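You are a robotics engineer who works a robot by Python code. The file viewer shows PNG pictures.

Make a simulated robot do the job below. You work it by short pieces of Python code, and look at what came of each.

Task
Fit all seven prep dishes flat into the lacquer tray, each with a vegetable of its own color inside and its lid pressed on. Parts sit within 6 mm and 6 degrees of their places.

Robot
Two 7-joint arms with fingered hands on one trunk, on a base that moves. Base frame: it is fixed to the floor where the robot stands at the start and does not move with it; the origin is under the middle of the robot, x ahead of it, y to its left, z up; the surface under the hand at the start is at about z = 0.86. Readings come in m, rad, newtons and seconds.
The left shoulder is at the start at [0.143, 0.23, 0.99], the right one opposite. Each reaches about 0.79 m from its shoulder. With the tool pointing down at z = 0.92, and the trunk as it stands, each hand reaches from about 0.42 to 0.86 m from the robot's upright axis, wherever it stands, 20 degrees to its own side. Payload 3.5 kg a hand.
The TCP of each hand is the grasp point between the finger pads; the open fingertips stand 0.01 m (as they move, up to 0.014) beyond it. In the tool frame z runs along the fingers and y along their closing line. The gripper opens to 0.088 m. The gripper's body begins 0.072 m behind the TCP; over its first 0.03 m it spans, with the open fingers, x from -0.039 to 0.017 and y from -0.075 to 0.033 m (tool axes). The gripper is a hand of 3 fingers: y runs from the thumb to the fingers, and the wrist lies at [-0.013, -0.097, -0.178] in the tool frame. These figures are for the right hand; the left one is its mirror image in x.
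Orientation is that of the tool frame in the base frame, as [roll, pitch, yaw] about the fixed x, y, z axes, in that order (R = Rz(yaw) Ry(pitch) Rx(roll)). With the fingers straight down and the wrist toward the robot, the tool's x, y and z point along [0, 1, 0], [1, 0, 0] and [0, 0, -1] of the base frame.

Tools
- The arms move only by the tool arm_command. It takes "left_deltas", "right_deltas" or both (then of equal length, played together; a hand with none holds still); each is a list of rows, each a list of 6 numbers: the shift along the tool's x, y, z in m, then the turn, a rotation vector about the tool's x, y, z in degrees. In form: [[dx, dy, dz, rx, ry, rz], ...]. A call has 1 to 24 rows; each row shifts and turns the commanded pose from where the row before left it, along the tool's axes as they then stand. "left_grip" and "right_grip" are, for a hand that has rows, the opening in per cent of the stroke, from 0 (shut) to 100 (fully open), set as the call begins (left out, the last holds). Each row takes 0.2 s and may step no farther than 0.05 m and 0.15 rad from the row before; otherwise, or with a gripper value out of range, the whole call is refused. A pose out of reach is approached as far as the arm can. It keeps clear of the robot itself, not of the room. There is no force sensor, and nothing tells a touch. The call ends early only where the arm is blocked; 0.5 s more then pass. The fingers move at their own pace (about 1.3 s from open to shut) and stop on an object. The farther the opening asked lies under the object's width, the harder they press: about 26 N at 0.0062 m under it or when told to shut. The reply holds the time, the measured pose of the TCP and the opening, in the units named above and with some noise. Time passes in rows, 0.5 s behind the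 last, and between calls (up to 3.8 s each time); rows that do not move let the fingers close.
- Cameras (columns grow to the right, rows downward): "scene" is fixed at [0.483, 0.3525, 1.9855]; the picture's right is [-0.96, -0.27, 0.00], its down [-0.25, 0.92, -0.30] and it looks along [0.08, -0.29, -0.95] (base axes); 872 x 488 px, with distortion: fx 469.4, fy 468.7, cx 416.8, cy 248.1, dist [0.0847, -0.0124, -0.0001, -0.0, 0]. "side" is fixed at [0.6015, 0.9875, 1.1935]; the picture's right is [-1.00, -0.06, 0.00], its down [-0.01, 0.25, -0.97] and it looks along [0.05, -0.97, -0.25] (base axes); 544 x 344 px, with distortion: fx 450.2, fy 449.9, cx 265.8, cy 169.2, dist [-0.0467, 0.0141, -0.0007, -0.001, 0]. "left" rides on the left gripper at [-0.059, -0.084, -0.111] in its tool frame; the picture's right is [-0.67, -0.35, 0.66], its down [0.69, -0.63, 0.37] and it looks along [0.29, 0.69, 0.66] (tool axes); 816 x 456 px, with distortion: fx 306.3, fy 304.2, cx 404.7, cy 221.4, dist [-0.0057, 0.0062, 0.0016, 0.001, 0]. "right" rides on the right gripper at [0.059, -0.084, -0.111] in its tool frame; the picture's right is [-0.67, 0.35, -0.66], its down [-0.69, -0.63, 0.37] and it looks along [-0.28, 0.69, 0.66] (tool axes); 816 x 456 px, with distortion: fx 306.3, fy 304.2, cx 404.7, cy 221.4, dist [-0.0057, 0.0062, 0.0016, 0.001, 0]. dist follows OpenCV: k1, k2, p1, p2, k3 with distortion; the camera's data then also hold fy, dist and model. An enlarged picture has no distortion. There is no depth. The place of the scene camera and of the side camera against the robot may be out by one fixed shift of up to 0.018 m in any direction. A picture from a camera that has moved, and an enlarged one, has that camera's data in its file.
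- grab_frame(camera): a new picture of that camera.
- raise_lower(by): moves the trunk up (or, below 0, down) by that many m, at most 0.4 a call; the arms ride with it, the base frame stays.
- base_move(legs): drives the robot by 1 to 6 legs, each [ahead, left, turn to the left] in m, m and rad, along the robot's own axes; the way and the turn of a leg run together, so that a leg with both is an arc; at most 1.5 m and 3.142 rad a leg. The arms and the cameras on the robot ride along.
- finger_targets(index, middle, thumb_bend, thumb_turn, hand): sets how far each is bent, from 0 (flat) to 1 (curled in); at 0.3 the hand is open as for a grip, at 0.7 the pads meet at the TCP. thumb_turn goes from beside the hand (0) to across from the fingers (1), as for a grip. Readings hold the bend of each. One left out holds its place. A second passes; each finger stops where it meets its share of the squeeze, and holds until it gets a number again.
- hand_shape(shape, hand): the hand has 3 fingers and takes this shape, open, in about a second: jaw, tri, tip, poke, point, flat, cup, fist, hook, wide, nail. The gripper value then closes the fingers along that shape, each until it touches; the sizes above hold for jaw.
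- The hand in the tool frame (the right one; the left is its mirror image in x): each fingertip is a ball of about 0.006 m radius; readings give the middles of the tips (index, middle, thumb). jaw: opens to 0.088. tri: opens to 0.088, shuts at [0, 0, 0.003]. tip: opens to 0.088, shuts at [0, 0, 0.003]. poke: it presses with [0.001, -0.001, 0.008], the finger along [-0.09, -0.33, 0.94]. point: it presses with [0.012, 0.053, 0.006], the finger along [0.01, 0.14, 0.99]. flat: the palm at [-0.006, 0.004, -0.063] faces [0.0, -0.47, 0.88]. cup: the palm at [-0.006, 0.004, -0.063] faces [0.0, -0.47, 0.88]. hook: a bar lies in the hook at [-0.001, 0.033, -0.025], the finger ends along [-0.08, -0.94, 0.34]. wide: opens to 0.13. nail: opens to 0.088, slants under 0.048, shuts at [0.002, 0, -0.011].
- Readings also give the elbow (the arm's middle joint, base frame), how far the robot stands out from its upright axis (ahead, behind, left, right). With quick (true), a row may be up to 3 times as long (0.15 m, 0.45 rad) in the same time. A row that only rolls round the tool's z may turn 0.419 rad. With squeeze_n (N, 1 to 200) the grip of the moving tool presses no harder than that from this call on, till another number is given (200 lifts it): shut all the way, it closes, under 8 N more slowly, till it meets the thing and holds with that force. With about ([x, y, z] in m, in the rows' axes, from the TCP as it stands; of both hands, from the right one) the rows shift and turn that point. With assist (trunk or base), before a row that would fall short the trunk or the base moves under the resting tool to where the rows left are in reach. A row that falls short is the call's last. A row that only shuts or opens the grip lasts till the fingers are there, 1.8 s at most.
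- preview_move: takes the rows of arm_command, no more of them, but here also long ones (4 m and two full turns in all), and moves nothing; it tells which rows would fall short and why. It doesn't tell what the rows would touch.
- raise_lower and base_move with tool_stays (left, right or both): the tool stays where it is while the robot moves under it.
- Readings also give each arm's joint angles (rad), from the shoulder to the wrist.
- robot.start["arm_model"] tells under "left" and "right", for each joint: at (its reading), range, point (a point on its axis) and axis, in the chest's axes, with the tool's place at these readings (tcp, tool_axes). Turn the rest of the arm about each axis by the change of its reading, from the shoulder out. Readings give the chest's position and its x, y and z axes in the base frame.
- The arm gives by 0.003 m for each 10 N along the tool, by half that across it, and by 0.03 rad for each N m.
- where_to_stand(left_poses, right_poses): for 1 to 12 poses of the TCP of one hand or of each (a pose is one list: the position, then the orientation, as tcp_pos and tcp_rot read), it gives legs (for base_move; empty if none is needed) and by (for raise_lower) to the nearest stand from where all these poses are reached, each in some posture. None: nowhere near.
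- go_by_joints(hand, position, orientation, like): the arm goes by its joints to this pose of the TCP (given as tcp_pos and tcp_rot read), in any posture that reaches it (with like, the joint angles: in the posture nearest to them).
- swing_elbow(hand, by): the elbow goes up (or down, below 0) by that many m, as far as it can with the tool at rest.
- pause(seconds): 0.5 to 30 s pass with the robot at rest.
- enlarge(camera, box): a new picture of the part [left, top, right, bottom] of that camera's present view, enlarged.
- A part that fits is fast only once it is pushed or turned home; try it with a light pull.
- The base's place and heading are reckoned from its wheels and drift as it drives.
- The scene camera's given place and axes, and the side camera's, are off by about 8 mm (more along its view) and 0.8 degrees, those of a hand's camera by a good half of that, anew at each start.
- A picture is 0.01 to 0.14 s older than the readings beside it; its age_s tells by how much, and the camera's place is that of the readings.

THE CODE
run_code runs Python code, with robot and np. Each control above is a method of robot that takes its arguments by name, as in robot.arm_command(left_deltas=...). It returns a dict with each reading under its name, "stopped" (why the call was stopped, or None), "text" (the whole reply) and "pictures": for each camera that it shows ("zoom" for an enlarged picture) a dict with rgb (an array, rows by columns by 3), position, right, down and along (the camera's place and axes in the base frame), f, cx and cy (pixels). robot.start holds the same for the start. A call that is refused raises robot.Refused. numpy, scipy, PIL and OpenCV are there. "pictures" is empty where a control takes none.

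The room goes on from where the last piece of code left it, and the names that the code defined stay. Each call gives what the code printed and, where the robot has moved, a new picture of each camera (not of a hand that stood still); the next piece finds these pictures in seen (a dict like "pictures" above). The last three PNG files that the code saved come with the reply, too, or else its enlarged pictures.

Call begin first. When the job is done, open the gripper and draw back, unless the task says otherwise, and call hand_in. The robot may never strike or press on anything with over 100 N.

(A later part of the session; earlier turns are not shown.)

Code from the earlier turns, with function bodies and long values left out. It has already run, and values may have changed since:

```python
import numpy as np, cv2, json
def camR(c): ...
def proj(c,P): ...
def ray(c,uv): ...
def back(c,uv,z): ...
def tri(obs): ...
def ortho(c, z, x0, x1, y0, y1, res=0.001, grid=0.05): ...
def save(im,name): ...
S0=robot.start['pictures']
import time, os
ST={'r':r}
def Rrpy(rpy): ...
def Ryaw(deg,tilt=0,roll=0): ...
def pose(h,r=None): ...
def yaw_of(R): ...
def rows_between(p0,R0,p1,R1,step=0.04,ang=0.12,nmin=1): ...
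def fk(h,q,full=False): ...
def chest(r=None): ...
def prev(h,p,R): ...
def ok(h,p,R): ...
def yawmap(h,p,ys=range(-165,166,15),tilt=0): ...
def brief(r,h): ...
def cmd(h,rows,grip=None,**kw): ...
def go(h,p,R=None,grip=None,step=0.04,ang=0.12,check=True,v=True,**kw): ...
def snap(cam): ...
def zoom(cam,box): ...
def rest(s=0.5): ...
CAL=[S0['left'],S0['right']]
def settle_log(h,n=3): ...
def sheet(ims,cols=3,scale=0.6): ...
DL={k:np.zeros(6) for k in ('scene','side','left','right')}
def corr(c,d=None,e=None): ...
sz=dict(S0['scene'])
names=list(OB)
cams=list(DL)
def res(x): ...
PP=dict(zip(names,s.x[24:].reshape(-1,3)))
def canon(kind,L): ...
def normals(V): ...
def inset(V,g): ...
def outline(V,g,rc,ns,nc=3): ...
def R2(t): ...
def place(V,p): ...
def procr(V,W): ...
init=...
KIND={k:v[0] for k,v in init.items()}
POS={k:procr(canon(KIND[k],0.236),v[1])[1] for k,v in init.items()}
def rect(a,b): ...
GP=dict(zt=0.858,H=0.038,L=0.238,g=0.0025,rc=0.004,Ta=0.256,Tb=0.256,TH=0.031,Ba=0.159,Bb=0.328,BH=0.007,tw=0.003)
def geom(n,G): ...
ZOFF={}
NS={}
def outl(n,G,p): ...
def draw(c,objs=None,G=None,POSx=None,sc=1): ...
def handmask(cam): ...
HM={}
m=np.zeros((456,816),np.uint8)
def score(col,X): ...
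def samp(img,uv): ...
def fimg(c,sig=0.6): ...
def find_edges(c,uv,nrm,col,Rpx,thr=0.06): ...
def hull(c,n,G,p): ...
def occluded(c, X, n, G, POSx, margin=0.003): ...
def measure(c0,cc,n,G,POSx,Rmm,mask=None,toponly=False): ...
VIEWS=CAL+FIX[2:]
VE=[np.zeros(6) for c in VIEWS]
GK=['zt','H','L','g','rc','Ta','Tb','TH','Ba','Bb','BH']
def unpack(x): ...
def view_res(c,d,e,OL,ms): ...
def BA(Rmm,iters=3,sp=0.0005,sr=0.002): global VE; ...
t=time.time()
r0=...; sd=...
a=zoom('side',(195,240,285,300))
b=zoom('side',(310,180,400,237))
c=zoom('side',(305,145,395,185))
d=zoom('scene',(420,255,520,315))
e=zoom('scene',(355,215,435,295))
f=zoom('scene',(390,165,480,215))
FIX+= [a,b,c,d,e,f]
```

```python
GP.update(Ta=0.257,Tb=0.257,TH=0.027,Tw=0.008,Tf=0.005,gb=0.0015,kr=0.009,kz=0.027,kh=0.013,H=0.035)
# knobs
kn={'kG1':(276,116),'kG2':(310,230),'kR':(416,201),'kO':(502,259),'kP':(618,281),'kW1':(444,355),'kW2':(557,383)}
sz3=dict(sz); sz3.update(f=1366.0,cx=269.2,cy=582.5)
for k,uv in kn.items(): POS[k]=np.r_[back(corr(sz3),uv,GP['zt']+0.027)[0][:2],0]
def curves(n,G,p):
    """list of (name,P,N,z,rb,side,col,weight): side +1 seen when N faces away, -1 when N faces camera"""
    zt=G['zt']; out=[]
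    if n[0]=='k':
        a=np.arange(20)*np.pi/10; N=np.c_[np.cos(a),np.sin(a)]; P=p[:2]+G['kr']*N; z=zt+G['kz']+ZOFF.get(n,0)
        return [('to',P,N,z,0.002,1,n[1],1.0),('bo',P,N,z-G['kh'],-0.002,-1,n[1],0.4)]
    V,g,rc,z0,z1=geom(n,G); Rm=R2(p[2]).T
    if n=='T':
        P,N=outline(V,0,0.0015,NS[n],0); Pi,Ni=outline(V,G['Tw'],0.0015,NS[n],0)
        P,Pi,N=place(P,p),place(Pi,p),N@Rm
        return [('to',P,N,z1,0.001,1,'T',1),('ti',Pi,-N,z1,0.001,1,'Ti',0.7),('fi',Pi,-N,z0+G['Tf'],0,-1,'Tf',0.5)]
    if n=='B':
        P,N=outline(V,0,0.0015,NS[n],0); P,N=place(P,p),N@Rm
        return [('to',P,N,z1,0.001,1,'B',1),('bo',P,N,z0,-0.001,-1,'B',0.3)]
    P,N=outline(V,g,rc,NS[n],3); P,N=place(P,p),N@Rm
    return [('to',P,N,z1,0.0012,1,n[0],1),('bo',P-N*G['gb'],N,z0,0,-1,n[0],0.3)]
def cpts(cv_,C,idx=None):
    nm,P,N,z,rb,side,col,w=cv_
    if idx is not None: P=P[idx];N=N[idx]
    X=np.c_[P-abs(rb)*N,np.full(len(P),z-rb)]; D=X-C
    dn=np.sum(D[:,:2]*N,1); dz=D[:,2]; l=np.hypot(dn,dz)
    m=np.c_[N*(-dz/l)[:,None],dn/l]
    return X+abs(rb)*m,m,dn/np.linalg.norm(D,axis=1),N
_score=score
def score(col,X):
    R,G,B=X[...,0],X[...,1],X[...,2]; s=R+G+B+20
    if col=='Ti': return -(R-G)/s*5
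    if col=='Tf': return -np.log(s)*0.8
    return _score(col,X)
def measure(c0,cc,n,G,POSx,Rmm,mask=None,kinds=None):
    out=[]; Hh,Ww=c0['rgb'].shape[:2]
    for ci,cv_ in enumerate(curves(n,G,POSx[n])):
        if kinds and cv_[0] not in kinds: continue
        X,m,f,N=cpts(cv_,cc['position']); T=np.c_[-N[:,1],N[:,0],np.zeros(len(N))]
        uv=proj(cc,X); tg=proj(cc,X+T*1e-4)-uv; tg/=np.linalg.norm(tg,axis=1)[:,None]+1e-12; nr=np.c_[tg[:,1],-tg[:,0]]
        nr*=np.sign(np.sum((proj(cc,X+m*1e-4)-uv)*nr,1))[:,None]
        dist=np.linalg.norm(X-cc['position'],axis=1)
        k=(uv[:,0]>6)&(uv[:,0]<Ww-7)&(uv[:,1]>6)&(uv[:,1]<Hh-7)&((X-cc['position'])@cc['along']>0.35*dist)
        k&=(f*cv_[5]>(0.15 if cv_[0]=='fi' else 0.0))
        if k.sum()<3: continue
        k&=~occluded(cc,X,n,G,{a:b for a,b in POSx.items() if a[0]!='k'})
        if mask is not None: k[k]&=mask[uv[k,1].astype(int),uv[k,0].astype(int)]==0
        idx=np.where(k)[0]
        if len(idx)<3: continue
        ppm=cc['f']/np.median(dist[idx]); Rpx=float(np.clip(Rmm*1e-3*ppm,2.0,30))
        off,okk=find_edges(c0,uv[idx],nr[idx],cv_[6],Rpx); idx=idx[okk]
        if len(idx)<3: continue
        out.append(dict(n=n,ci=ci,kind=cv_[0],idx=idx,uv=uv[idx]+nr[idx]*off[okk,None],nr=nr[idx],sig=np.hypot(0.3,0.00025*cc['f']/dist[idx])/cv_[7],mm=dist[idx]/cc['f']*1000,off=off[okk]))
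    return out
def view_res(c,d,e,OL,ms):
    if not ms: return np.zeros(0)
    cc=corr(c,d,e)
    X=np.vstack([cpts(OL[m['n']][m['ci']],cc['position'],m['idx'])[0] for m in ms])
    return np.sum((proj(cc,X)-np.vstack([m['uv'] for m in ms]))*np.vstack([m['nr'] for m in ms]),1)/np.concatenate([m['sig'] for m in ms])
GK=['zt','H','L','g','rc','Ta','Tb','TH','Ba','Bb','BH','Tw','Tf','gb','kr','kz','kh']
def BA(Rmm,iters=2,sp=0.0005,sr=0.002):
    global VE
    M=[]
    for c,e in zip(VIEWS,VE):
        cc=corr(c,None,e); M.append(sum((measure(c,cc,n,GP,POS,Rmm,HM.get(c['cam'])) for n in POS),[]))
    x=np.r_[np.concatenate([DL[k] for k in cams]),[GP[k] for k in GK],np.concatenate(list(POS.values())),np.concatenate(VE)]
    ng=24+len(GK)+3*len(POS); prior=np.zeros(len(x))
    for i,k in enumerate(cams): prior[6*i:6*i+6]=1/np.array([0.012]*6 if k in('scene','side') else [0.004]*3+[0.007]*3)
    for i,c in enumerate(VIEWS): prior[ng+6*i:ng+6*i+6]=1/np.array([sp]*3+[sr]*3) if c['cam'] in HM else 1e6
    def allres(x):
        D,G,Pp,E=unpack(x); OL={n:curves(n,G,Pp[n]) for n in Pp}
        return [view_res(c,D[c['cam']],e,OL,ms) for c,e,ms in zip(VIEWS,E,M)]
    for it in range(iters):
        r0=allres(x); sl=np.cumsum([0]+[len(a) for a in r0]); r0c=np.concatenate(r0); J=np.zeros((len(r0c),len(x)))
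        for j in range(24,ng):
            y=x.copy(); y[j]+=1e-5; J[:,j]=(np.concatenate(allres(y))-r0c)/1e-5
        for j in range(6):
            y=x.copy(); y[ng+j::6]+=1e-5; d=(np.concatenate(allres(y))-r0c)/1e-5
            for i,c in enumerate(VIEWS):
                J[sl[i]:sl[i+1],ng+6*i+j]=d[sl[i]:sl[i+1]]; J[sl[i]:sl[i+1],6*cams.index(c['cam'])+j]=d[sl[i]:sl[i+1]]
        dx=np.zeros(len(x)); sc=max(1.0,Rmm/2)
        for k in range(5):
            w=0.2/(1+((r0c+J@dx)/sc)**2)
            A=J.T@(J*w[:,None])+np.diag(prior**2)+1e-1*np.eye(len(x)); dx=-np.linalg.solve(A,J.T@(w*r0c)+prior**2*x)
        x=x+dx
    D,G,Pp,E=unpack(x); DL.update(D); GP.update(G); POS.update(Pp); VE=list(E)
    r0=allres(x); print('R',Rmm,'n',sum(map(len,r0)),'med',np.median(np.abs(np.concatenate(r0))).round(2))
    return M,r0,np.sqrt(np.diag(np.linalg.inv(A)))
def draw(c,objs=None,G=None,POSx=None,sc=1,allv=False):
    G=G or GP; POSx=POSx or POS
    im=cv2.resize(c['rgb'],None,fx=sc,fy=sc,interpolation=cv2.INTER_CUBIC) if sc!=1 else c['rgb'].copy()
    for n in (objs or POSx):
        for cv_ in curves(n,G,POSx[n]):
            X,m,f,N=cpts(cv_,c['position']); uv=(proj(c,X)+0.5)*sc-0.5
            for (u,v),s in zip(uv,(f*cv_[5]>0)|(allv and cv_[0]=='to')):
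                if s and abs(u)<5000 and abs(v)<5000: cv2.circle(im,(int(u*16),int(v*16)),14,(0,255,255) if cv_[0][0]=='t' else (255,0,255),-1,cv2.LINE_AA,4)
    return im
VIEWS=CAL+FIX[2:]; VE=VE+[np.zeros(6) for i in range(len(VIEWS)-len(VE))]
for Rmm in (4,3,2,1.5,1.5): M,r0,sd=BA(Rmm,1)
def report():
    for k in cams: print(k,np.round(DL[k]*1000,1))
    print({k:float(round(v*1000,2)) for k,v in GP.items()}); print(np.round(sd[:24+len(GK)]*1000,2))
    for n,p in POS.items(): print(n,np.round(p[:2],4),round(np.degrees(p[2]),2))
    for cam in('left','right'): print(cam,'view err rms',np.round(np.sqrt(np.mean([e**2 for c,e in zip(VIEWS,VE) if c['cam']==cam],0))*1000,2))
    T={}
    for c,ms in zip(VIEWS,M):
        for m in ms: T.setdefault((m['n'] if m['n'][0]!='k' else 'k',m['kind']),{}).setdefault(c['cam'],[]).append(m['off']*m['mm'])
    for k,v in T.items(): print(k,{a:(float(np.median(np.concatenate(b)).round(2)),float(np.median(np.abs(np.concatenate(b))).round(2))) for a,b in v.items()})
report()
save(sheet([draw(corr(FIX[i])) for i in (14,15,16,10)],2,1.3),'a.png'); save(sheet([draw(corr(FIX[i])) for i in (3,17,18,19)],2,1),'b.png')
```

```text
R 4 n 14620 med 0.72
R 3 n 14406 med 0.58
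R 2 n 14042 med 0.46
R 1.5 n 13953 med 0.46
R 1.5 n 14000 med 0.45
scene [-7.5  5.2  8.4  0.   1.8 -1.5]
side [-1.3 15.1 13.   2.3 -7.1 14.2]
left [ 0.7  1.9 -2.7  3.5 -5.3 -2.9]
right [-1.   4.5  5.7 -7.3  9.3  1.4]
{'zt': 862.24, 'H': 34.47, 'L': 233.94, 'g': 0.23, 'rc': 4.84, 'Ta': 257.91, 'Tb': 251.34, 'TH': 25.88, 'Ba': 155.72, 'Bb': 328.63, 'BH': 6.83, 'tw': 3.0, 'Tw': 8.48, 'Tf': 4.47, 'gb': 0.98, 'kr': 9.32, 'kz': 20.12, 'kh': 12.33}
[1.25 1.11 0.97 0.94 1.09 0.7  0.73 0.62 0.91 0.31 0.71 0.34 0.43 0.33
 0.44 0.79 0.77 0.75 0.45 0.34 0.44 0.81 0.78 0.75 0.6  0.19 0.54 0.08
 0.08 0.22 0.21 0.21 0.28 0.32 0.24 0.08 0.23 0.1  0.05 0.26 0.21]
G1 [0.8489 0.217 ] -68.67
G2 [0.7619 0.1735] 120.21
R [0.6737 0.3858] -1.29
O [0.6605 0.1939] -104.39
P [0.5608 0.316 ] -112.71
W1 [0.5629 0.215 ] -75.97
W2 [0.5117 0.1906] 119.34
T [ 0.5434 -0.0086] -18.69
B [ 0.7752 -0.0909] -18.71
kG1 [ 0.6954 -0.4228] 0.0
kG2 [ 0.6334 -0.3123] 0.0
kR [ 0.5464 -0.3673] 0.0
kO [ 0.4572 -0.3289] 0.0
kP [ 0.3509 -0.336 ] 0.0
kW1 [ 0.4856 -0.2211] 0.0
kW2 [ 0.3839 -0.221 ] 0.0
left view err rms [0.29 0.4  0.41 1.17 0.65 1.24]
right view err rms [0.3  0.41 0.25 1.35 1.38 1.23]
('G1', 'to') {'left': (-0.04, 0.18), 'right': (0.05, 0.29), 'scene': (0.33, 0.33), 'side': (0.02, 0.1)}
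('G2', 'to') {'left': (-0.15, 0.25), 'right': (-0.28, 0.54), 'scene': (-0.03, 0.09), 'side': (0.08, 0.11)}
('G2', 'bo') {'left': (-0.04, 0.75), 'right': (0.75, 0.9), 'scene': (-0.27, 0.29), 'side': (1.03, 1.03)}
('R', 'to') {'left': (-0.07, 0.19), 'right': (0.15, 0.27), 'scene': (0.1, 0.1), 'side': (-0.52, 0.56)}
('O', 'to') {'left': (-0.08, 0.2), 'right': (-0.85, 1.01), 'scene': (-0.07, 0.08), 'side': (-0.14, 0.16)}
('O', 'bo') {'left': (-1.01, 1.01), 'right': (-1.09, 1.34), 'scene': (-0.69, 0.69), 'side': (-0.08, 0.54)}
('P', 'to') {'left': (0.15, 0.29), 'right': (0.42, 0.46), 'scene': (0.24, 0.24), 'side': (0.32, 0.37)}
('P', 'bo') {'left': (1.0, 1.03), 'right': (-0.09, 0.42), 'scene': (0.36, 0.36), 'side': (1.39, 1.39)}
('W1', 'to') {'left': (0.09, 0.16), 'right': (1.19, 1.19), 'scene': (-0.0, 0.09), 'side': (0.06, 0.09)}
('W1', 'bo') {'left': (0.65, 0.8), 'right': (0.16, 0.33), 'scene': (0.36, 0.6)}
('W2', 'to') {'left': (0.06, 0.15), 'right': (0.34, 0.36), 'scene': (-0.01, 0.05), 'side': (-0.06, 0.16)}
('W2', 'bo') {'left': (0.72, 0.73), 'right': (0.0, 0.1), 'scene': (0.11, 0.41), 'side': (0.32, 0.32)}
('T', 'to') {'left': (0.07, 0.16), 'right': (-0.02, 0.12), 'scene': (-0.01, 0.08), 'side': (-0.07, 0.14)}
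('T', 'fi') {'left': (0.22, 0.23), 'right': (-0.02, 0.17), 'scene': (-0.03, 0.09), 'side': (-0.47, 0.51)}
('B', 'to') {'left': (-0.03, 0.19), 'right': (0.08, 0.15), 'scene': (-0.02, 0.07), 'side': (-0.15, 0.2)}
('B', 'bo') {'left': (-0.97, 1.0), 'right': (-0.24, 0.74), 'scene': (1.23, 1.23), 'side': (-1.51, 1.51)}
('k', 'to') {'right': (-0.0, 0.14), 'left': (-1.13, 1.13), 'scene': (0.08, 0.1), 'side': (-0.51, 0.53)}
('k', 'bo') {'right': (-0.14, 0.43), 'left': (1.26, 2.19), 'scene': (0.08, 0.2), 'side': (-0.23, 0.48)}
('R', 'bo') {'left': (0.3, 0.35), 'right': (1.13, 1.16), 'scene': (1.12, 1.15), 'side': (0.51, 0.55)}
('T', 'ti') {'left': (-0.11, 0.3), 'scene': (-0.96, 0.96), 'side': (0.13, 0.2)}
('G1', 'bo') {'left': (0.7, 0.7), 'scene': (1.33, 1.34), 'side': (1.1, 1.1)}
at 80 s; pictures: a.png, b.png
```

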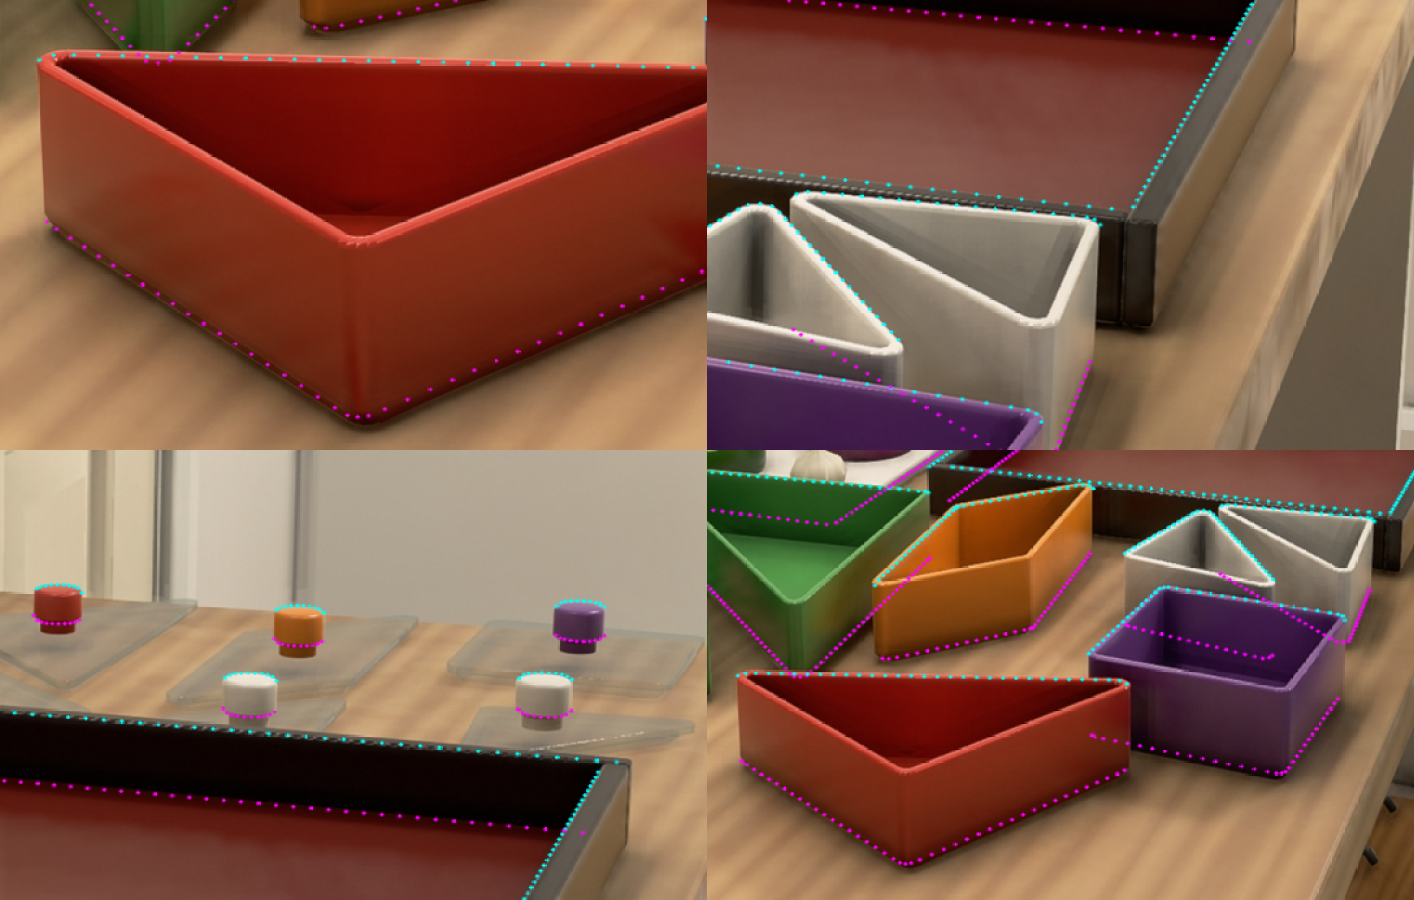

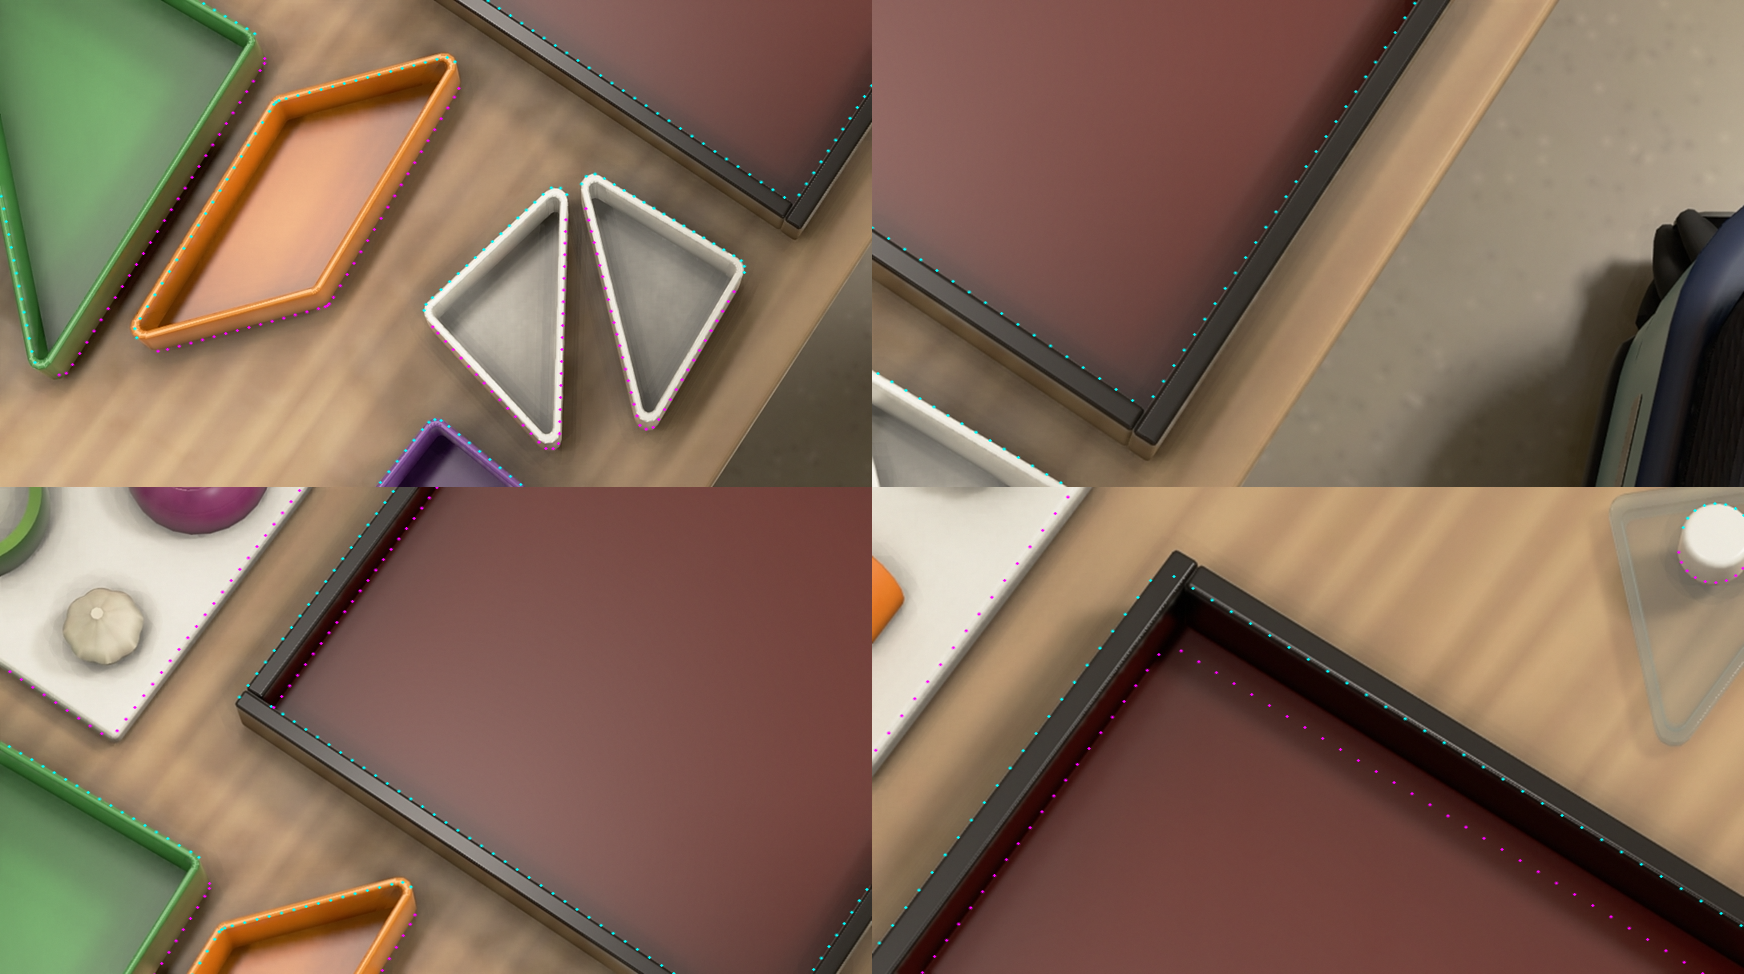

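```python
def score(col,X):
    R,G,B=X[...,0],X[...,1],X[...,2]; s=R+G+B+20
    if col=='G': return np.clip((G-R)/s,-1,0.12)*4
    if col=='R': return np.clip((R-G)/s,-1,0.28)*4
    if col=='O': return np.clip((R-B)/s,-1,0.36)*4
    if col=='P': return np.clip((B-G)/s,-1,0.14)*4
    if col=='W': return -(R-B)/s*6
    if col=='B': return -(R-B)/s*5+np.log(s)*0.5
    if col=='T': return -np.log(np.maximum(s,190))*1.0
    if col=='Ti': return -(R-G)/s*5
    if col=='Tf': return -np.log(s)*0.8
    if col=='w': return np.log(s)*2
GP.update(Ta=0.257,Tb=0.257,Tw=0.008); POS['T']=POS['T']+np.r_[R2(POS['T'][2])@[0,-0.0035],0]
for Rmm in (4,3,2,1.5,1.5): M,r0,sd=BA(Rmm,1)
report()
save(sheet([draw(corr(FIX[i])) for i in (14,15,16,10)],2,1.3),'a.png'); save(sheet([draw(corr(FIX[i])) for i in (3,17,18,19)],2,1),'b.png')
```

```text
R 4 n 14532 med 0.46
R 3 n 14277 med 0.41
R 2 n 13971 med 0.37
R 1.5 n 13797 med 0.37
R 1.5 n 13788 med 0.37
scene [-8.3  6.6  8.8  1.   2.7 -1.5]
side [-2.3 15.3 10.7  2.3 -6.1 12.1]
left [ 1.2  2.4 -2.3  3.9 -5.4 -3.1]
right [-1.7  4.8  5.8 -6.9 10.2  0.8]
{'zt': 861.55, 'H': 35.07, 'L': 237.47, 'g': 0.48, 'rc': 5.22, 'Ta': 257.58, 'Tb': 258.01, 'TH': 26.4, 'Ba': 155.55, 'Bb': 328.59, 'BH': 7.25, 'tw': 3.0, 'Tw': 8.02, 'Tf': 4.09, 'gb': 0.44, 'kr': 9.3, 'kz': 20.98, 'kh': 12.2}
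[1.19 1.04 0.94 0.88 1.03 0.68 0.71 0.61 0.9  0.3  0.69 0.32 0.43 0.33
 0.43 0.79 0.76 0.75 0.43 0.33 0.44 0.8  0.76 0.75 0.6  0.19 0.5  0.07
 0.07 0.21 0.21 0.2  0.27 0.31 0.23 0.07 0.21 0.09 0.05 0.23 0.22]
G1 [0.8479 0.2166] -68.75
G2 [0.7634 0.1738] 120.23
R [0.6732 0.3857] -1.41
O [0.6616 0.1926] -104.59
P [0.5604 0.3162] -112.78
W1 [0.5627 0.2153] -75.99
W2 [0.5118 0.1908] 119.29
T [ 0.5421 -0.012 ] -18.67
B [ 0.775 -0.091] -18.69
kG1 [ 0.695  -0.4225] 0.0
kG2 [ 0.633  -0.3121] 0.0
kR [ 0.546  -0.3671] 0.0
kO [ 0.4569 -0.3287] 0.0
kP [ 0.3507 -0.3358] 0.0
kW1 [ 0.4853 -0.2209] 0.0
kW2 [ 0.3836 -0.2209] 0.0
left view err rms [0.27 0.35 0.55 1.29 0.8  1.13]
right view err rms [0.38 0.33 0.35 1.45 1.29 1.17]
('G1', 'to') {'left': (-0.02, 0.18), 'right': (-0.11, 0.25), 'scene': (0.21, 0.21), 'side': (0.17, 0.19)}
('G2', 'to') {'left': (-0.25, 0.71), 'right': (-0.55, 0.55), 'scene': (0.15, 0.17), 'side': (-0.25, 0.33)}
('G2', 'bo') {'left': (0.14, 0.45), 'right': (0.3, 0.47), 'scene': (0.25, 0.25), 'side': (1.04, 1.04)}
('R', 'to') {'left': (-0.1, 0.18), 'right': (-0.07, 0.23), 'scene': (0.04, 0.11), 'side': (0.11, 0.19)}
('O', 'to') {'left': (-0.11, 0.42), 'right': (-0.05, 0.91), 'scene': (-0.02, 0.08), 'side': (-0.21, 0.29)}
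('O', 'bo') {'left': (-0.26, 0.36), 'right': (-0.33, 0.44), 'scene': (0.08, 0.13), 'side': (0.24, 0.27)}
('P', 'to') {'left': (-0.1, 0.23), 'right': (0.04, 0.25), 'scene': (-0.11, 0.12), 'side': (0.08, 0.1)}
('P', 'bo') {'left': (0.13, 0.22), 'right': (-1.14, 1.14), 'scene': (-0.42, 0.47), 'side': (1.34, 1.34)}
('W1', 'to') {'left': (0.05, 0.11), 'right': (0.69, 0.72), 'scene': (-0.0, 0.09), 'side': (0.01, 0.08)}
('W1', 'bo') {'left': (0.11, 0.21), 'right': (-0.08, 0.08), 'scene': (-0.16, 0.23)}
('W2', 'to') {'left': (0.01, 0.16), 'right': (0.25, 0.25), 'scene': (-0.08, 0.11), 'side': (0.0, 0.08)}
('W2', 'bo') {'left': (0.17, 0.48), 'right': (-0.14, 0.18), 'scene': (-0.5, 0.65), 'side': (-0.03, 0.07)}
('T', 'to') {'left': (0.06, 0.15), 'right': (-0.04, 0.11), 'scene': (0.0, 0.06), 'side': (-0.0, 0.15)}
('T', 'fi') {'left': (0.11, 0.19), 'right': (-0.03, 0.18), 'scene': (0.06, 0.11), 'side': (-0.02, 0.07)}
('B', 'to') {'left': (-0.03, 0.16), 'right': (0.06, 0.13), 'scene': (-0.02, 0.06), 'side': (-0.16, 0.19)}
('B', 'bo') {'left': (-1.07, 1.23), 'right': (-0.38, 0.79), 'scene': (1.25, 1.25), 'side': (-1.8, 1.8)}
('T', 'ti') {'right': (-0.14, 0.33), 'left': (-0.19, 0.34), 'scene': (-0.96, 0.96), 'side': (0.14, 0.18)}
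('k', 'to') {'right': (-0.01, 0.12), 'left': (-1.27, 1.27), 'scene': (0.06, 0.1), 'side': (-0.05, 0.17)}
('k', 'bo') {'right': (-0.07, 0.37), 'left': (1.9, 2.02), 'scene': (0.18, 0.22), 'side': (-0.43, 0.47)}
('R', 'bo') {'left': (-0.42, 0.44), 'right': (0.53, 0.57), 'scene': (0.34, 0.5), 'side': (1.02, 1.02)}
('G1', 'bo') {'left': (-0.26, 0.38), 'scene': (0.23, 0.43), 'side': (1.31, 1.31)}
at 80 s; pictures: a.png, b.png
```

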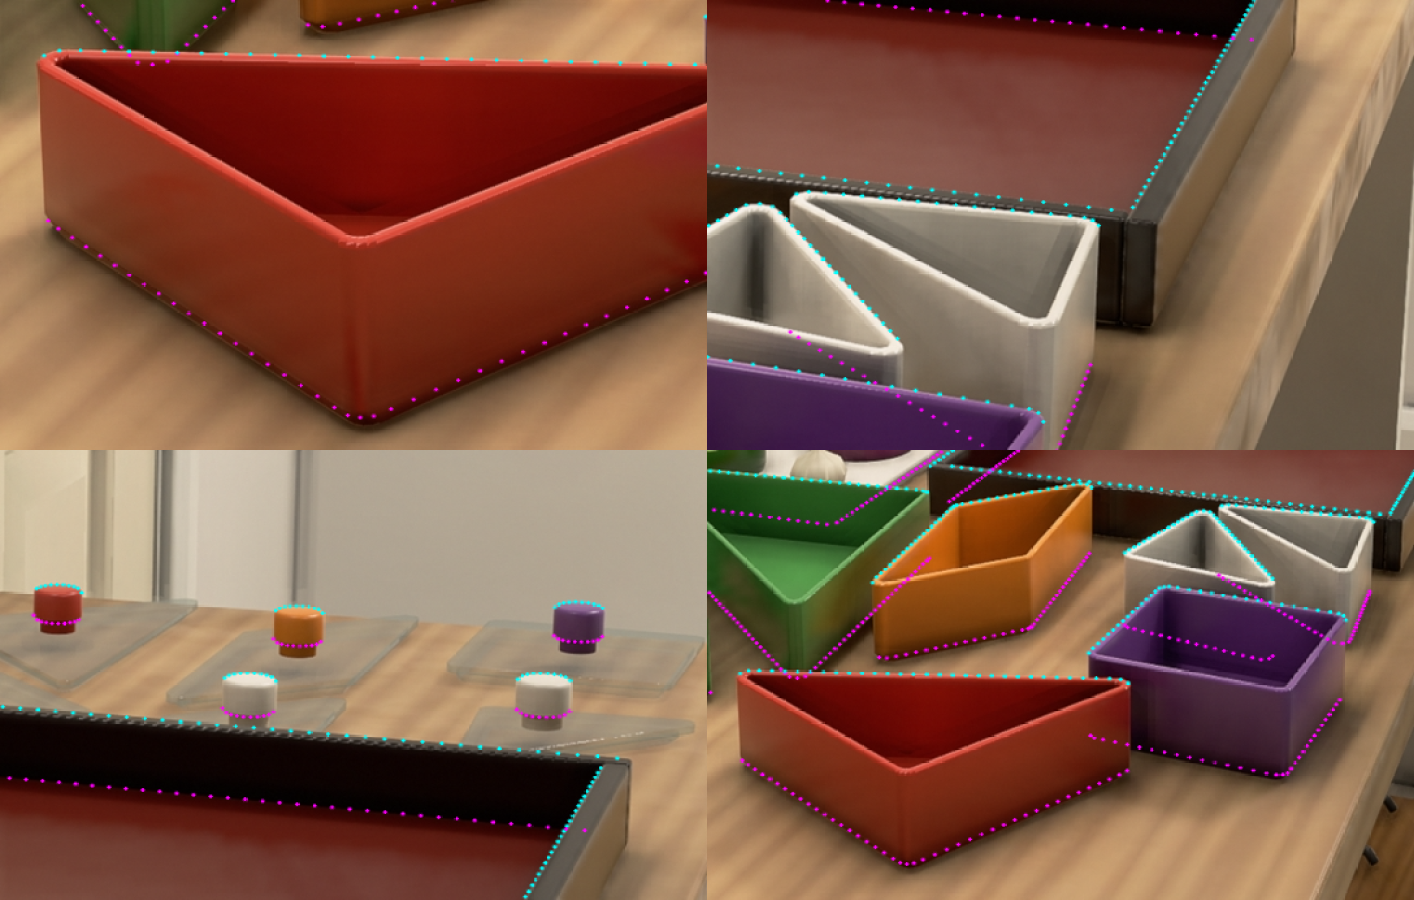

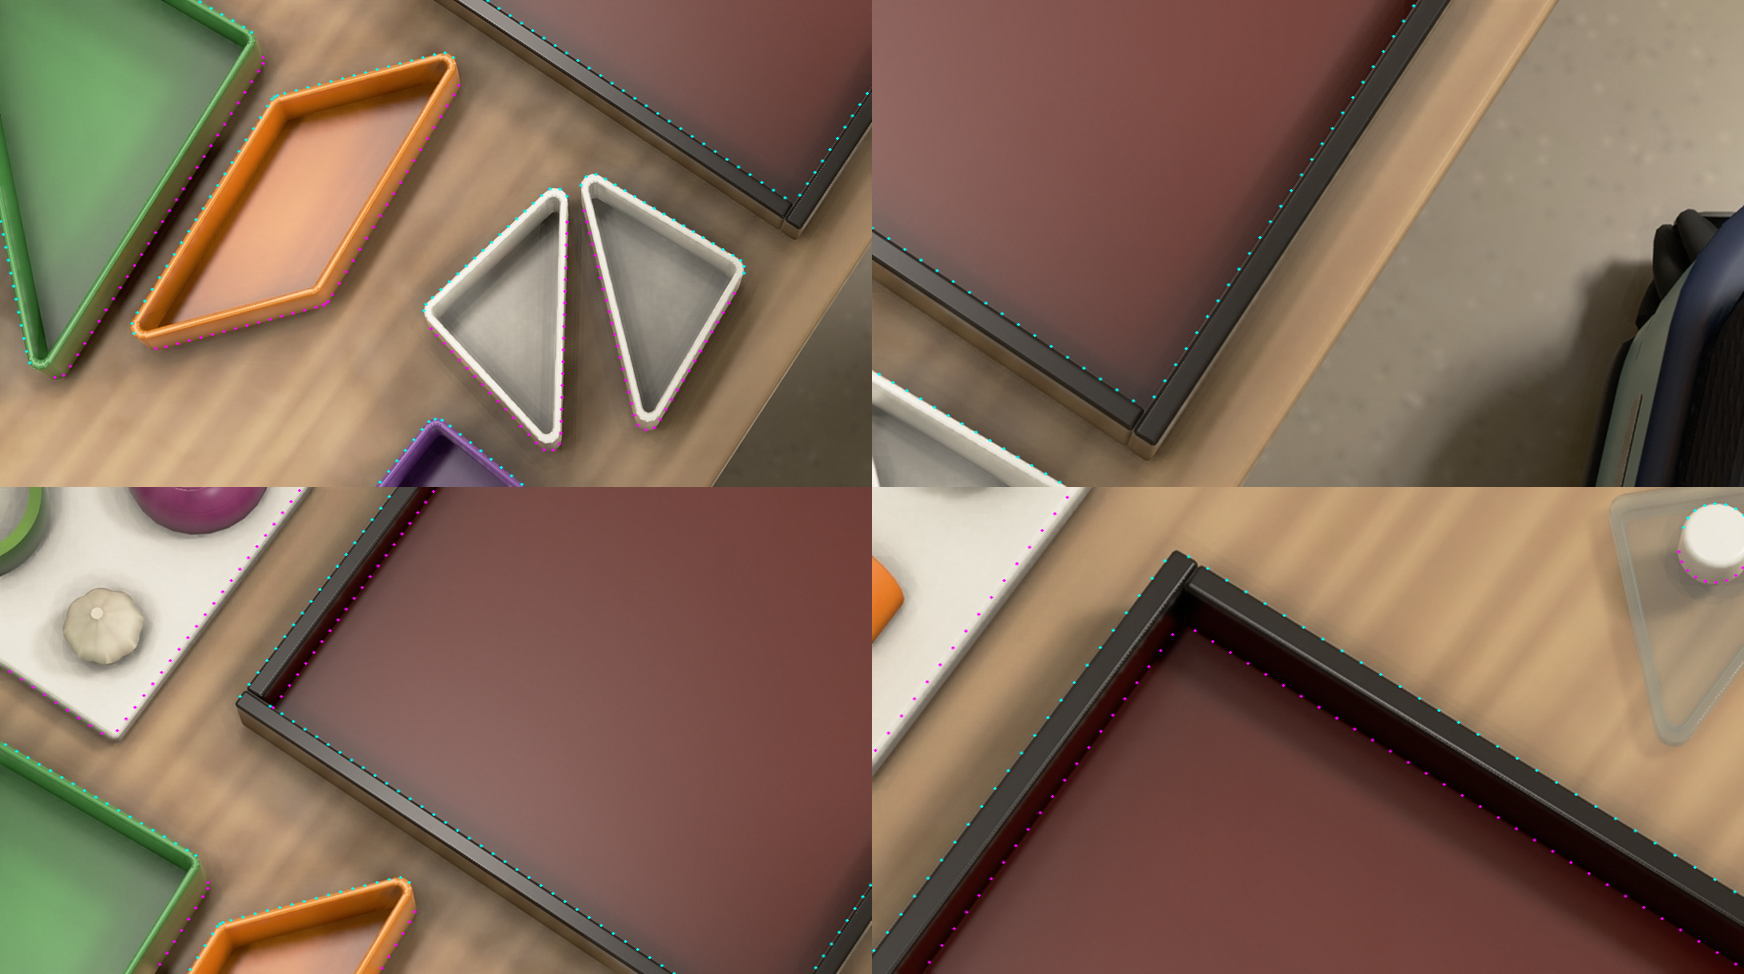

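```python
import pickle
def bbox(cam,X,pad=8):
    c=corr(S0[cam]) if cam in('scene','side') else corr(snap(cam))
    uv=proj(c,np.array(X).reshape(-1,3)); H,W=c['rgb'].shape[:2]
    lo=np.clip(uv.min(0)-pad,0,[W-20,H-20]); hi=np.clip(uv.max(0)+pad,20,[W,H]); return (lo[0],lo[1],hi[0],hi[1])
def cube(p,a,b=None,c=None):
    b=b or a; c=c or a; return np.array(p)+np.array([[i*a,j*b,k*c] for i in(-1,1) for j in(-1,1) for k in(-1,1)])
def look(cam,X,pad=4): return corr(zoom(cam,bbox(cam,X,pad)))
def tips(h,r=None):
    r=r or ST['r']; p,R=pose(h,r); return p+np.array(r[h+'_fingertips'])@R.T
def circ(im,c,P,rad=0.006,col=(255,255,0)):
    for X in np.array(P).reshape(-1,3):
        u,v=proj(c,X); rr=rad*c['f']/((X-c['position'])@c['along'])
        cv2.circle(im,(int(u*16),int(v*16)),int(rr*16),col,1,cv2.LINE_AA,4)
    return im
def grip(h,g,**kw): 
    r=cmd(h,[[0,0,0,0,0,0]],g,**kw); return r
go('left',[0.64,0.50,0.98],0)
ims=[];ims2=[]
for g in (30,15,0):
    r=grip('left',g); rest(); print(g,r['left_gripper_width'],r['left_fingertips'],r['left_bend'])
    c=look('side',cube(pose('left')[0]+[0,0,0.025],0.04,0.001,0.04)); ims.append(circ(c['rgb'].copy(),c,tips('left')))
    c=look('left',cube(pose('left')[0]+[0,0,0.005],0.02,0.015,0.02)); ims2.append(circ(c['rgb'].copy(),c,tips('left')))
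go('left',[0.64,0.50,0.98],88)
c=look('side',cube(pose('left')[0]+[0,0,0.025],0.04,0.001,0.04)); ims.append(circ(c['rgb'].copy(),c,tips('left')))
save(sheet(ims,2,1.4),'a.png'); save(sheet(ims2,2,0.9),'b.png')
```

```text
t=82.1 left p=[0.6387, 0.4995, 0.98] yaw=-0.05 zt=[0.002, -0.004, -1.0] w=0.0878 stop=None err [-1.3, -0.5, 0.0] [-0.23, -0.09, -0.05]
30 0.0245 [[-0.0051, 0.0149, 0.0038], [0.0088, 0.0173, 0.0026], [0.0001, -0.0148, 0.0013]] [0.63, 0.6, 0.59, 1.0]
15 0.0122 [[-0.0047, 0.007, 0.0022], [0.0088, 0.0098, 0.0019], [-0.0012, -0.0065, -0.0006]] [0.7, 0.67, 0.65, 1.0]
0 0.0 [[-0.0081, -0.0001, 0.0027], [0.0093, 0.0008, 0.0027], [0.0006, -0.0034, 0.0015]] [0.7, 0.71, 0.7, 1.0]
t=91.2 left p=[0.6433, 0.4967, 0.9834] yaw=87.96 zt=[0.004, 0.004, -1.0] w=0.0 stop=None err [3.3, -3.3, 3.4] [0.25, -0.24, -0.04]
at 91 s; pictures: scene, left, side, a.png, b.png
```

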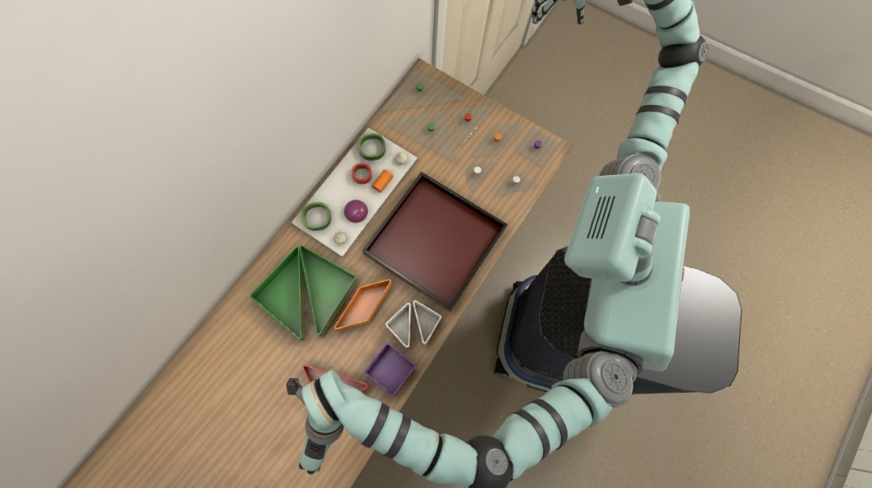

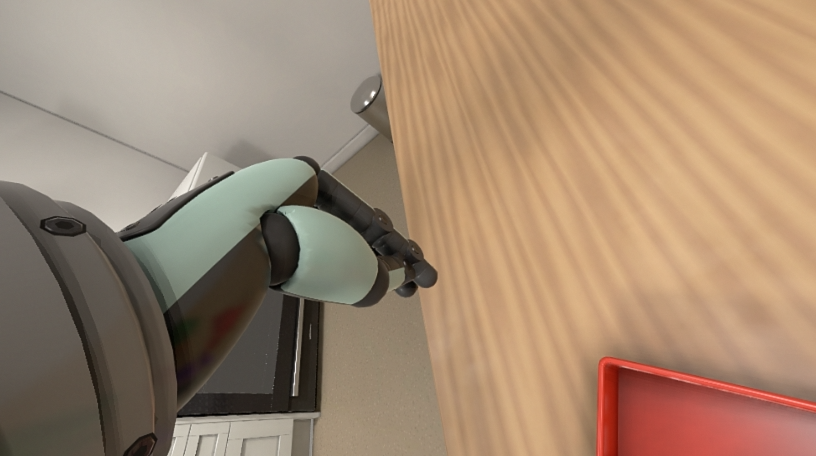

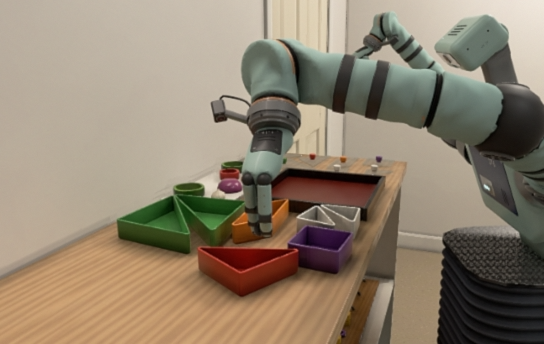

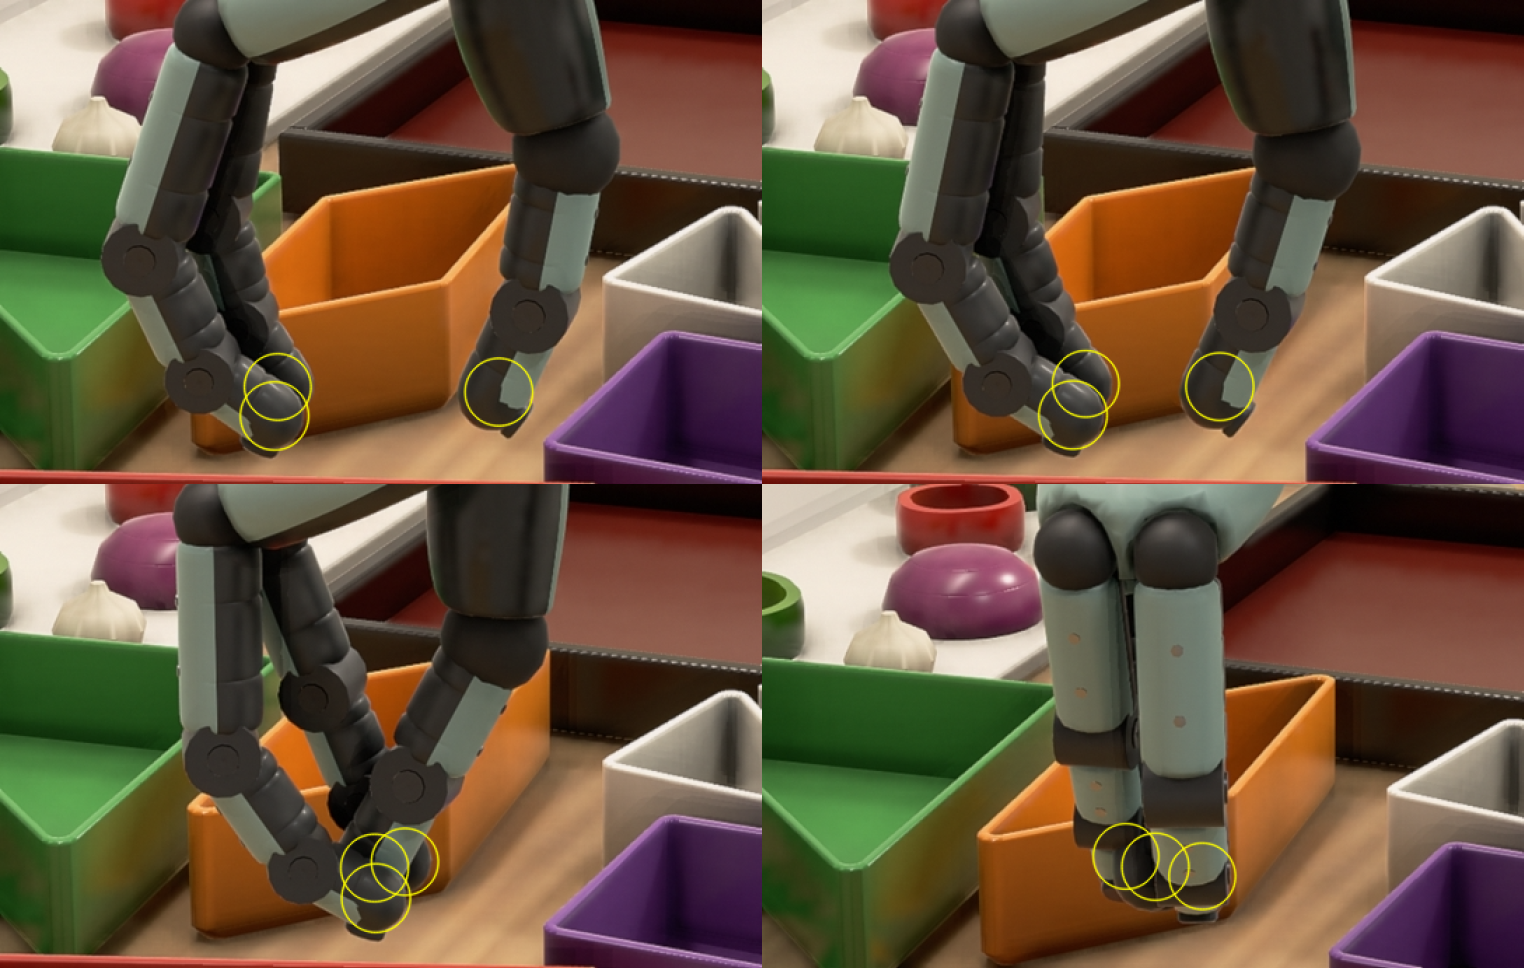

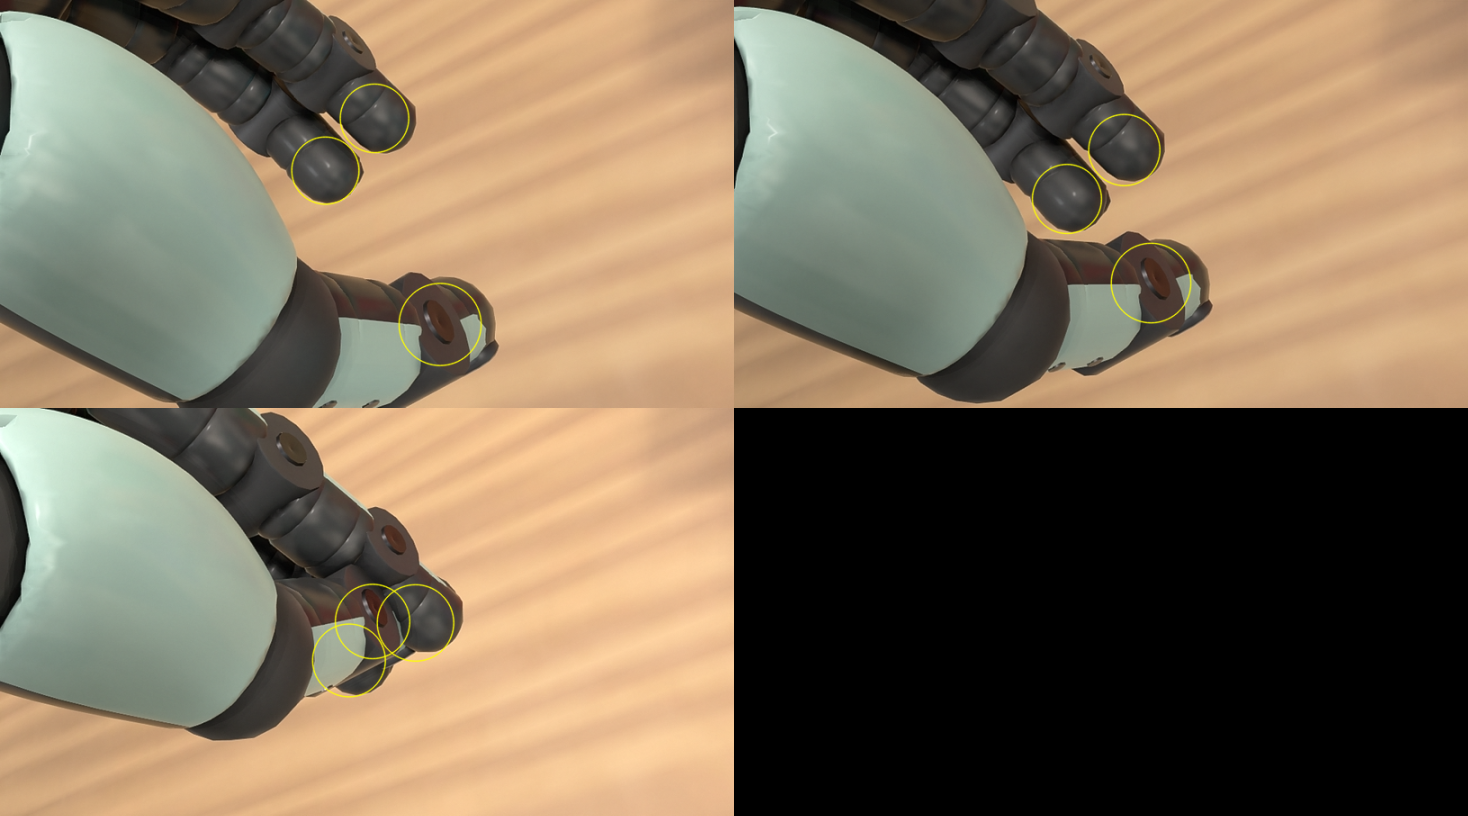

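```python
go('left',[0.60,0.42,1.0],0,grip=25)
GP['zt']=GP['zt']
ZT=0.8603; ZF=0.8656; ZD=GP['zt']+GP['H']; ZRIM=GP['zt']+GP['TH']; print(ZD,ZRIM)
LT=(GP['Ta']+GP['Tb'])/2-2*GP['Tw']; print(LT)
def layout():
    phi=POS['T'][2]+np.pi/2; q=LT/4
    T={'G2':((0,-4/3),0),'G1':((-4/3,0),-90),'R':((4/3,4/3),-45),'W2':((5/3,-1),90),'P':((1,0),45),'W1':((0,2/3),180),'O':((-0.5,1.5),180)}
    return {k:np.r_[POS['T'][:2]+R2(phi)@np.array(v[0])*q,wrap(phi+np.radians(v[1]))] for k,v in T.items()}
def wrap(a): return (a+np.pi)%(2*np.pi)-np.pi
def wrapd(a): return (a+180)%360-180
TG=layout()
def wall_pt(n,p,i,s=0.0):
    """point on the middle line of wall i nearest to the centroid (+s along), and outward normal angle (deg)"""
    V=place(inset(canon(KIND[n],GP['L']),GP['g']+0.0015),p); N=normals(V)[i]
    t=np.array([-N[1],N[0]]); P=p[:2]+N*((V[i]-p[:2])@N)+t*s
    return P,np.degrees(np.arctan2(N[1],N[0]))
def ok2(h,p,R,via=None):
    p0,R0=pose(h); p=np.array(p,float); m=p+[0,0,0.06]
    rows=rows_between(p0,R0,m,R,0.1,0.3)+rows_between(m,R,p,R,0.1,0.3)
    return robot.preview_move(**{h+'_deltas':rows})['text'].split('\nleft fing')[0].split('\nright fing')[0]
for n in ('R','O','G2','G1','W2','W1','P'):
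    d=np.degrees(wrap(TG[n][2]-POS[n][2])); print(n,np.round(TG[n][:2],4),round(np.degrees(TG[n][2]),2),'turn',round(d,1))
    if n=='P': d=49.1
    for i in range(len(canon(KIND[n],1))):
        a,al=wall_pt(n,POS[n],i); b,be=wall_pt(n,np.r_[TG[n][:2],POS[n][2]+np.radians(d)],i)
        for fl in (0,180):
            y0=wrapd(al+fl); y1=y0+d
            if abs(y0)>120 or abs(y1)>130: continue
            print('   wall',i,'fingers out' if fl==0 else 'thumb out',np.round(a,3),round(y0),ok2('left',[*a,0.892],Ryaw(y0)).startswith('every'),np.round(b,3),round(y1),ok2('left',[*b,0.897],Ryaw(y1)).startswith('every'))
a,al=wall_pt('R',POS['R'],0); print(ok2('left',[*a,0.892],Ryaw(al)))
b,be=wall_pt('G1',TG['G1'],0); print(ok2('left',[*b,0.897],Ryaw(be+180)))
```

```text
t=96.5 left p=[0.6001, 0.4207, 1.0005] yaw=-0.10 zt=[0.002, -0.006, -1.0] w=0.0231 stop=None err [0.1, 0.7, 0.5] [-0.34, -0.09, -0.1]
0.896626415537277 0.8879485767491575
0.24174961948529844
R [0.4915 0.0901] 26.33 turn 27.7
   wall 0 fingers out [0.673 0.36 ] -91 False [0.503 0.067] -64 True
   wall 0 thumb out [0.673 0.36 ] 89 True [0.503 0.067] 116 False
   wall 1 fingers out [0.7   0.412] 44 True [0.504 0.126] 71 True
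   wall 2 thumb out [0.647 0.413] -46 True [0.456 0.102] -19 True
O [ 0.4465 -0.0116] -108.67 turn -4.1
   wall 0 thumb out [0.635 0.2  ] -15 True [ 0.42  -0.003] -19 True
   wall 1 fingers out [0.682 0.158] -60 True [ 0.464 -0.047] -64 True
   wall 2 fingers out [0.688 0.186] -15 True [ 0.473 -0.021] -19 True
   wall 3 thumb out [0.641 0.227] -60 True [0.429 0.024] -64 True
G2 [ 0.6184 -0.0378] 71.33 turn -48.9
   wall 0 fingers out [0.796 0.193] 30 True [ 0.654 -0.05 ] -19 True
   wall 1 thumb out [0.711 0.188] -15 True [0.594 0.011] -64 True
   wall 2 thumb out [0.75  0.122] 75 False [ 0.57  -0.062] 26 True
G1 [ 0.5163 -0.0884] -18.67 turn 50.1
   wall 0 thumb out [0.813 0.203] 21 True [ 0.504 -0.124] 71 False
   wall 1 fingers out [0.897 0.195] -24 False [ 0.565 -0.064] 26 True
   wall 2 fingers out [0.87  0.266] 66 False [ 0.492 -0.04 ] 116 False
   wall 2 thumb out [0.87  0.266] -114 False [ 0.492 -0.04 ] -64 True
W2 [0.6316 0.0641] 161.33 turn 42.0
   wall 0 fingers out [0.527 0.2  ] 29 True [0.637 0.081] 71 True
   wall 1 thumb out [0.487 0.198] -16 True [0.608 0.053] 26 True
   wall 2 fingers out [0.505 0.166] -106 True [0.643 0.041] -64 True
   wall 2 thumb out [0.505 0.166] 74 True [0.643 0.041] 116 False
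W1 [0.5039 0.0009] -108.67 turn -32.7
   wall 0 thumb out [0.545 0.211] 14 True [0.487 0.007] -19 True
   wall 1 fingers out [0.585 0.202] -31 True [ 0.515 -0.022] -64 True
   wall 2 fingers out [0.576 0.238] 59 True [0.527 0.012] 26 True
P [0.5614 0.0452] 116.33 turn -130.9
   wall 0 thumb out [0.524 0.332] -23 True [0.526 0.027] 26 True
   wall 1 fingers out [0.545 0.279] -113 False [0.579 0.009] -64 True
   wall 1 thumb out [0.545 0.279] 67 True [0.579 0.009] 116 False
   wall 2 fingers out [0.597 0.301] -23 True [0.597 0.063] 26 True
   wall 3 fingers out [0.576 0.353] 67 True [0.544 0.081] 116 False
   wall 3 thumb out [0.576 0.353] -113 False [0.544 0.081] -64 True
left hand would fall short: row 6, 7 (row 6: joint 5 at its end (1 is at the shoulder); short by 0.009 m and 0.122 rad; another posture of the arm reaches the last pose; with assist the robot looks for a place from which the rows are in reach)
left hand would fall short: row 6, 7 (row 6: the arm would meet the robot's body; short by 0.074 m and 0.175 rad; no clear posture reaches the last pose from here; it does with the base -0.071 m ahead and -0.071 to the left; it does with the tool turned by [-0.244, 0.087, 0.0] rad about the base axes; with assist the robot looks for a place from which the rows are in reach)
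at 96 s; pictures: scene, left, side
```

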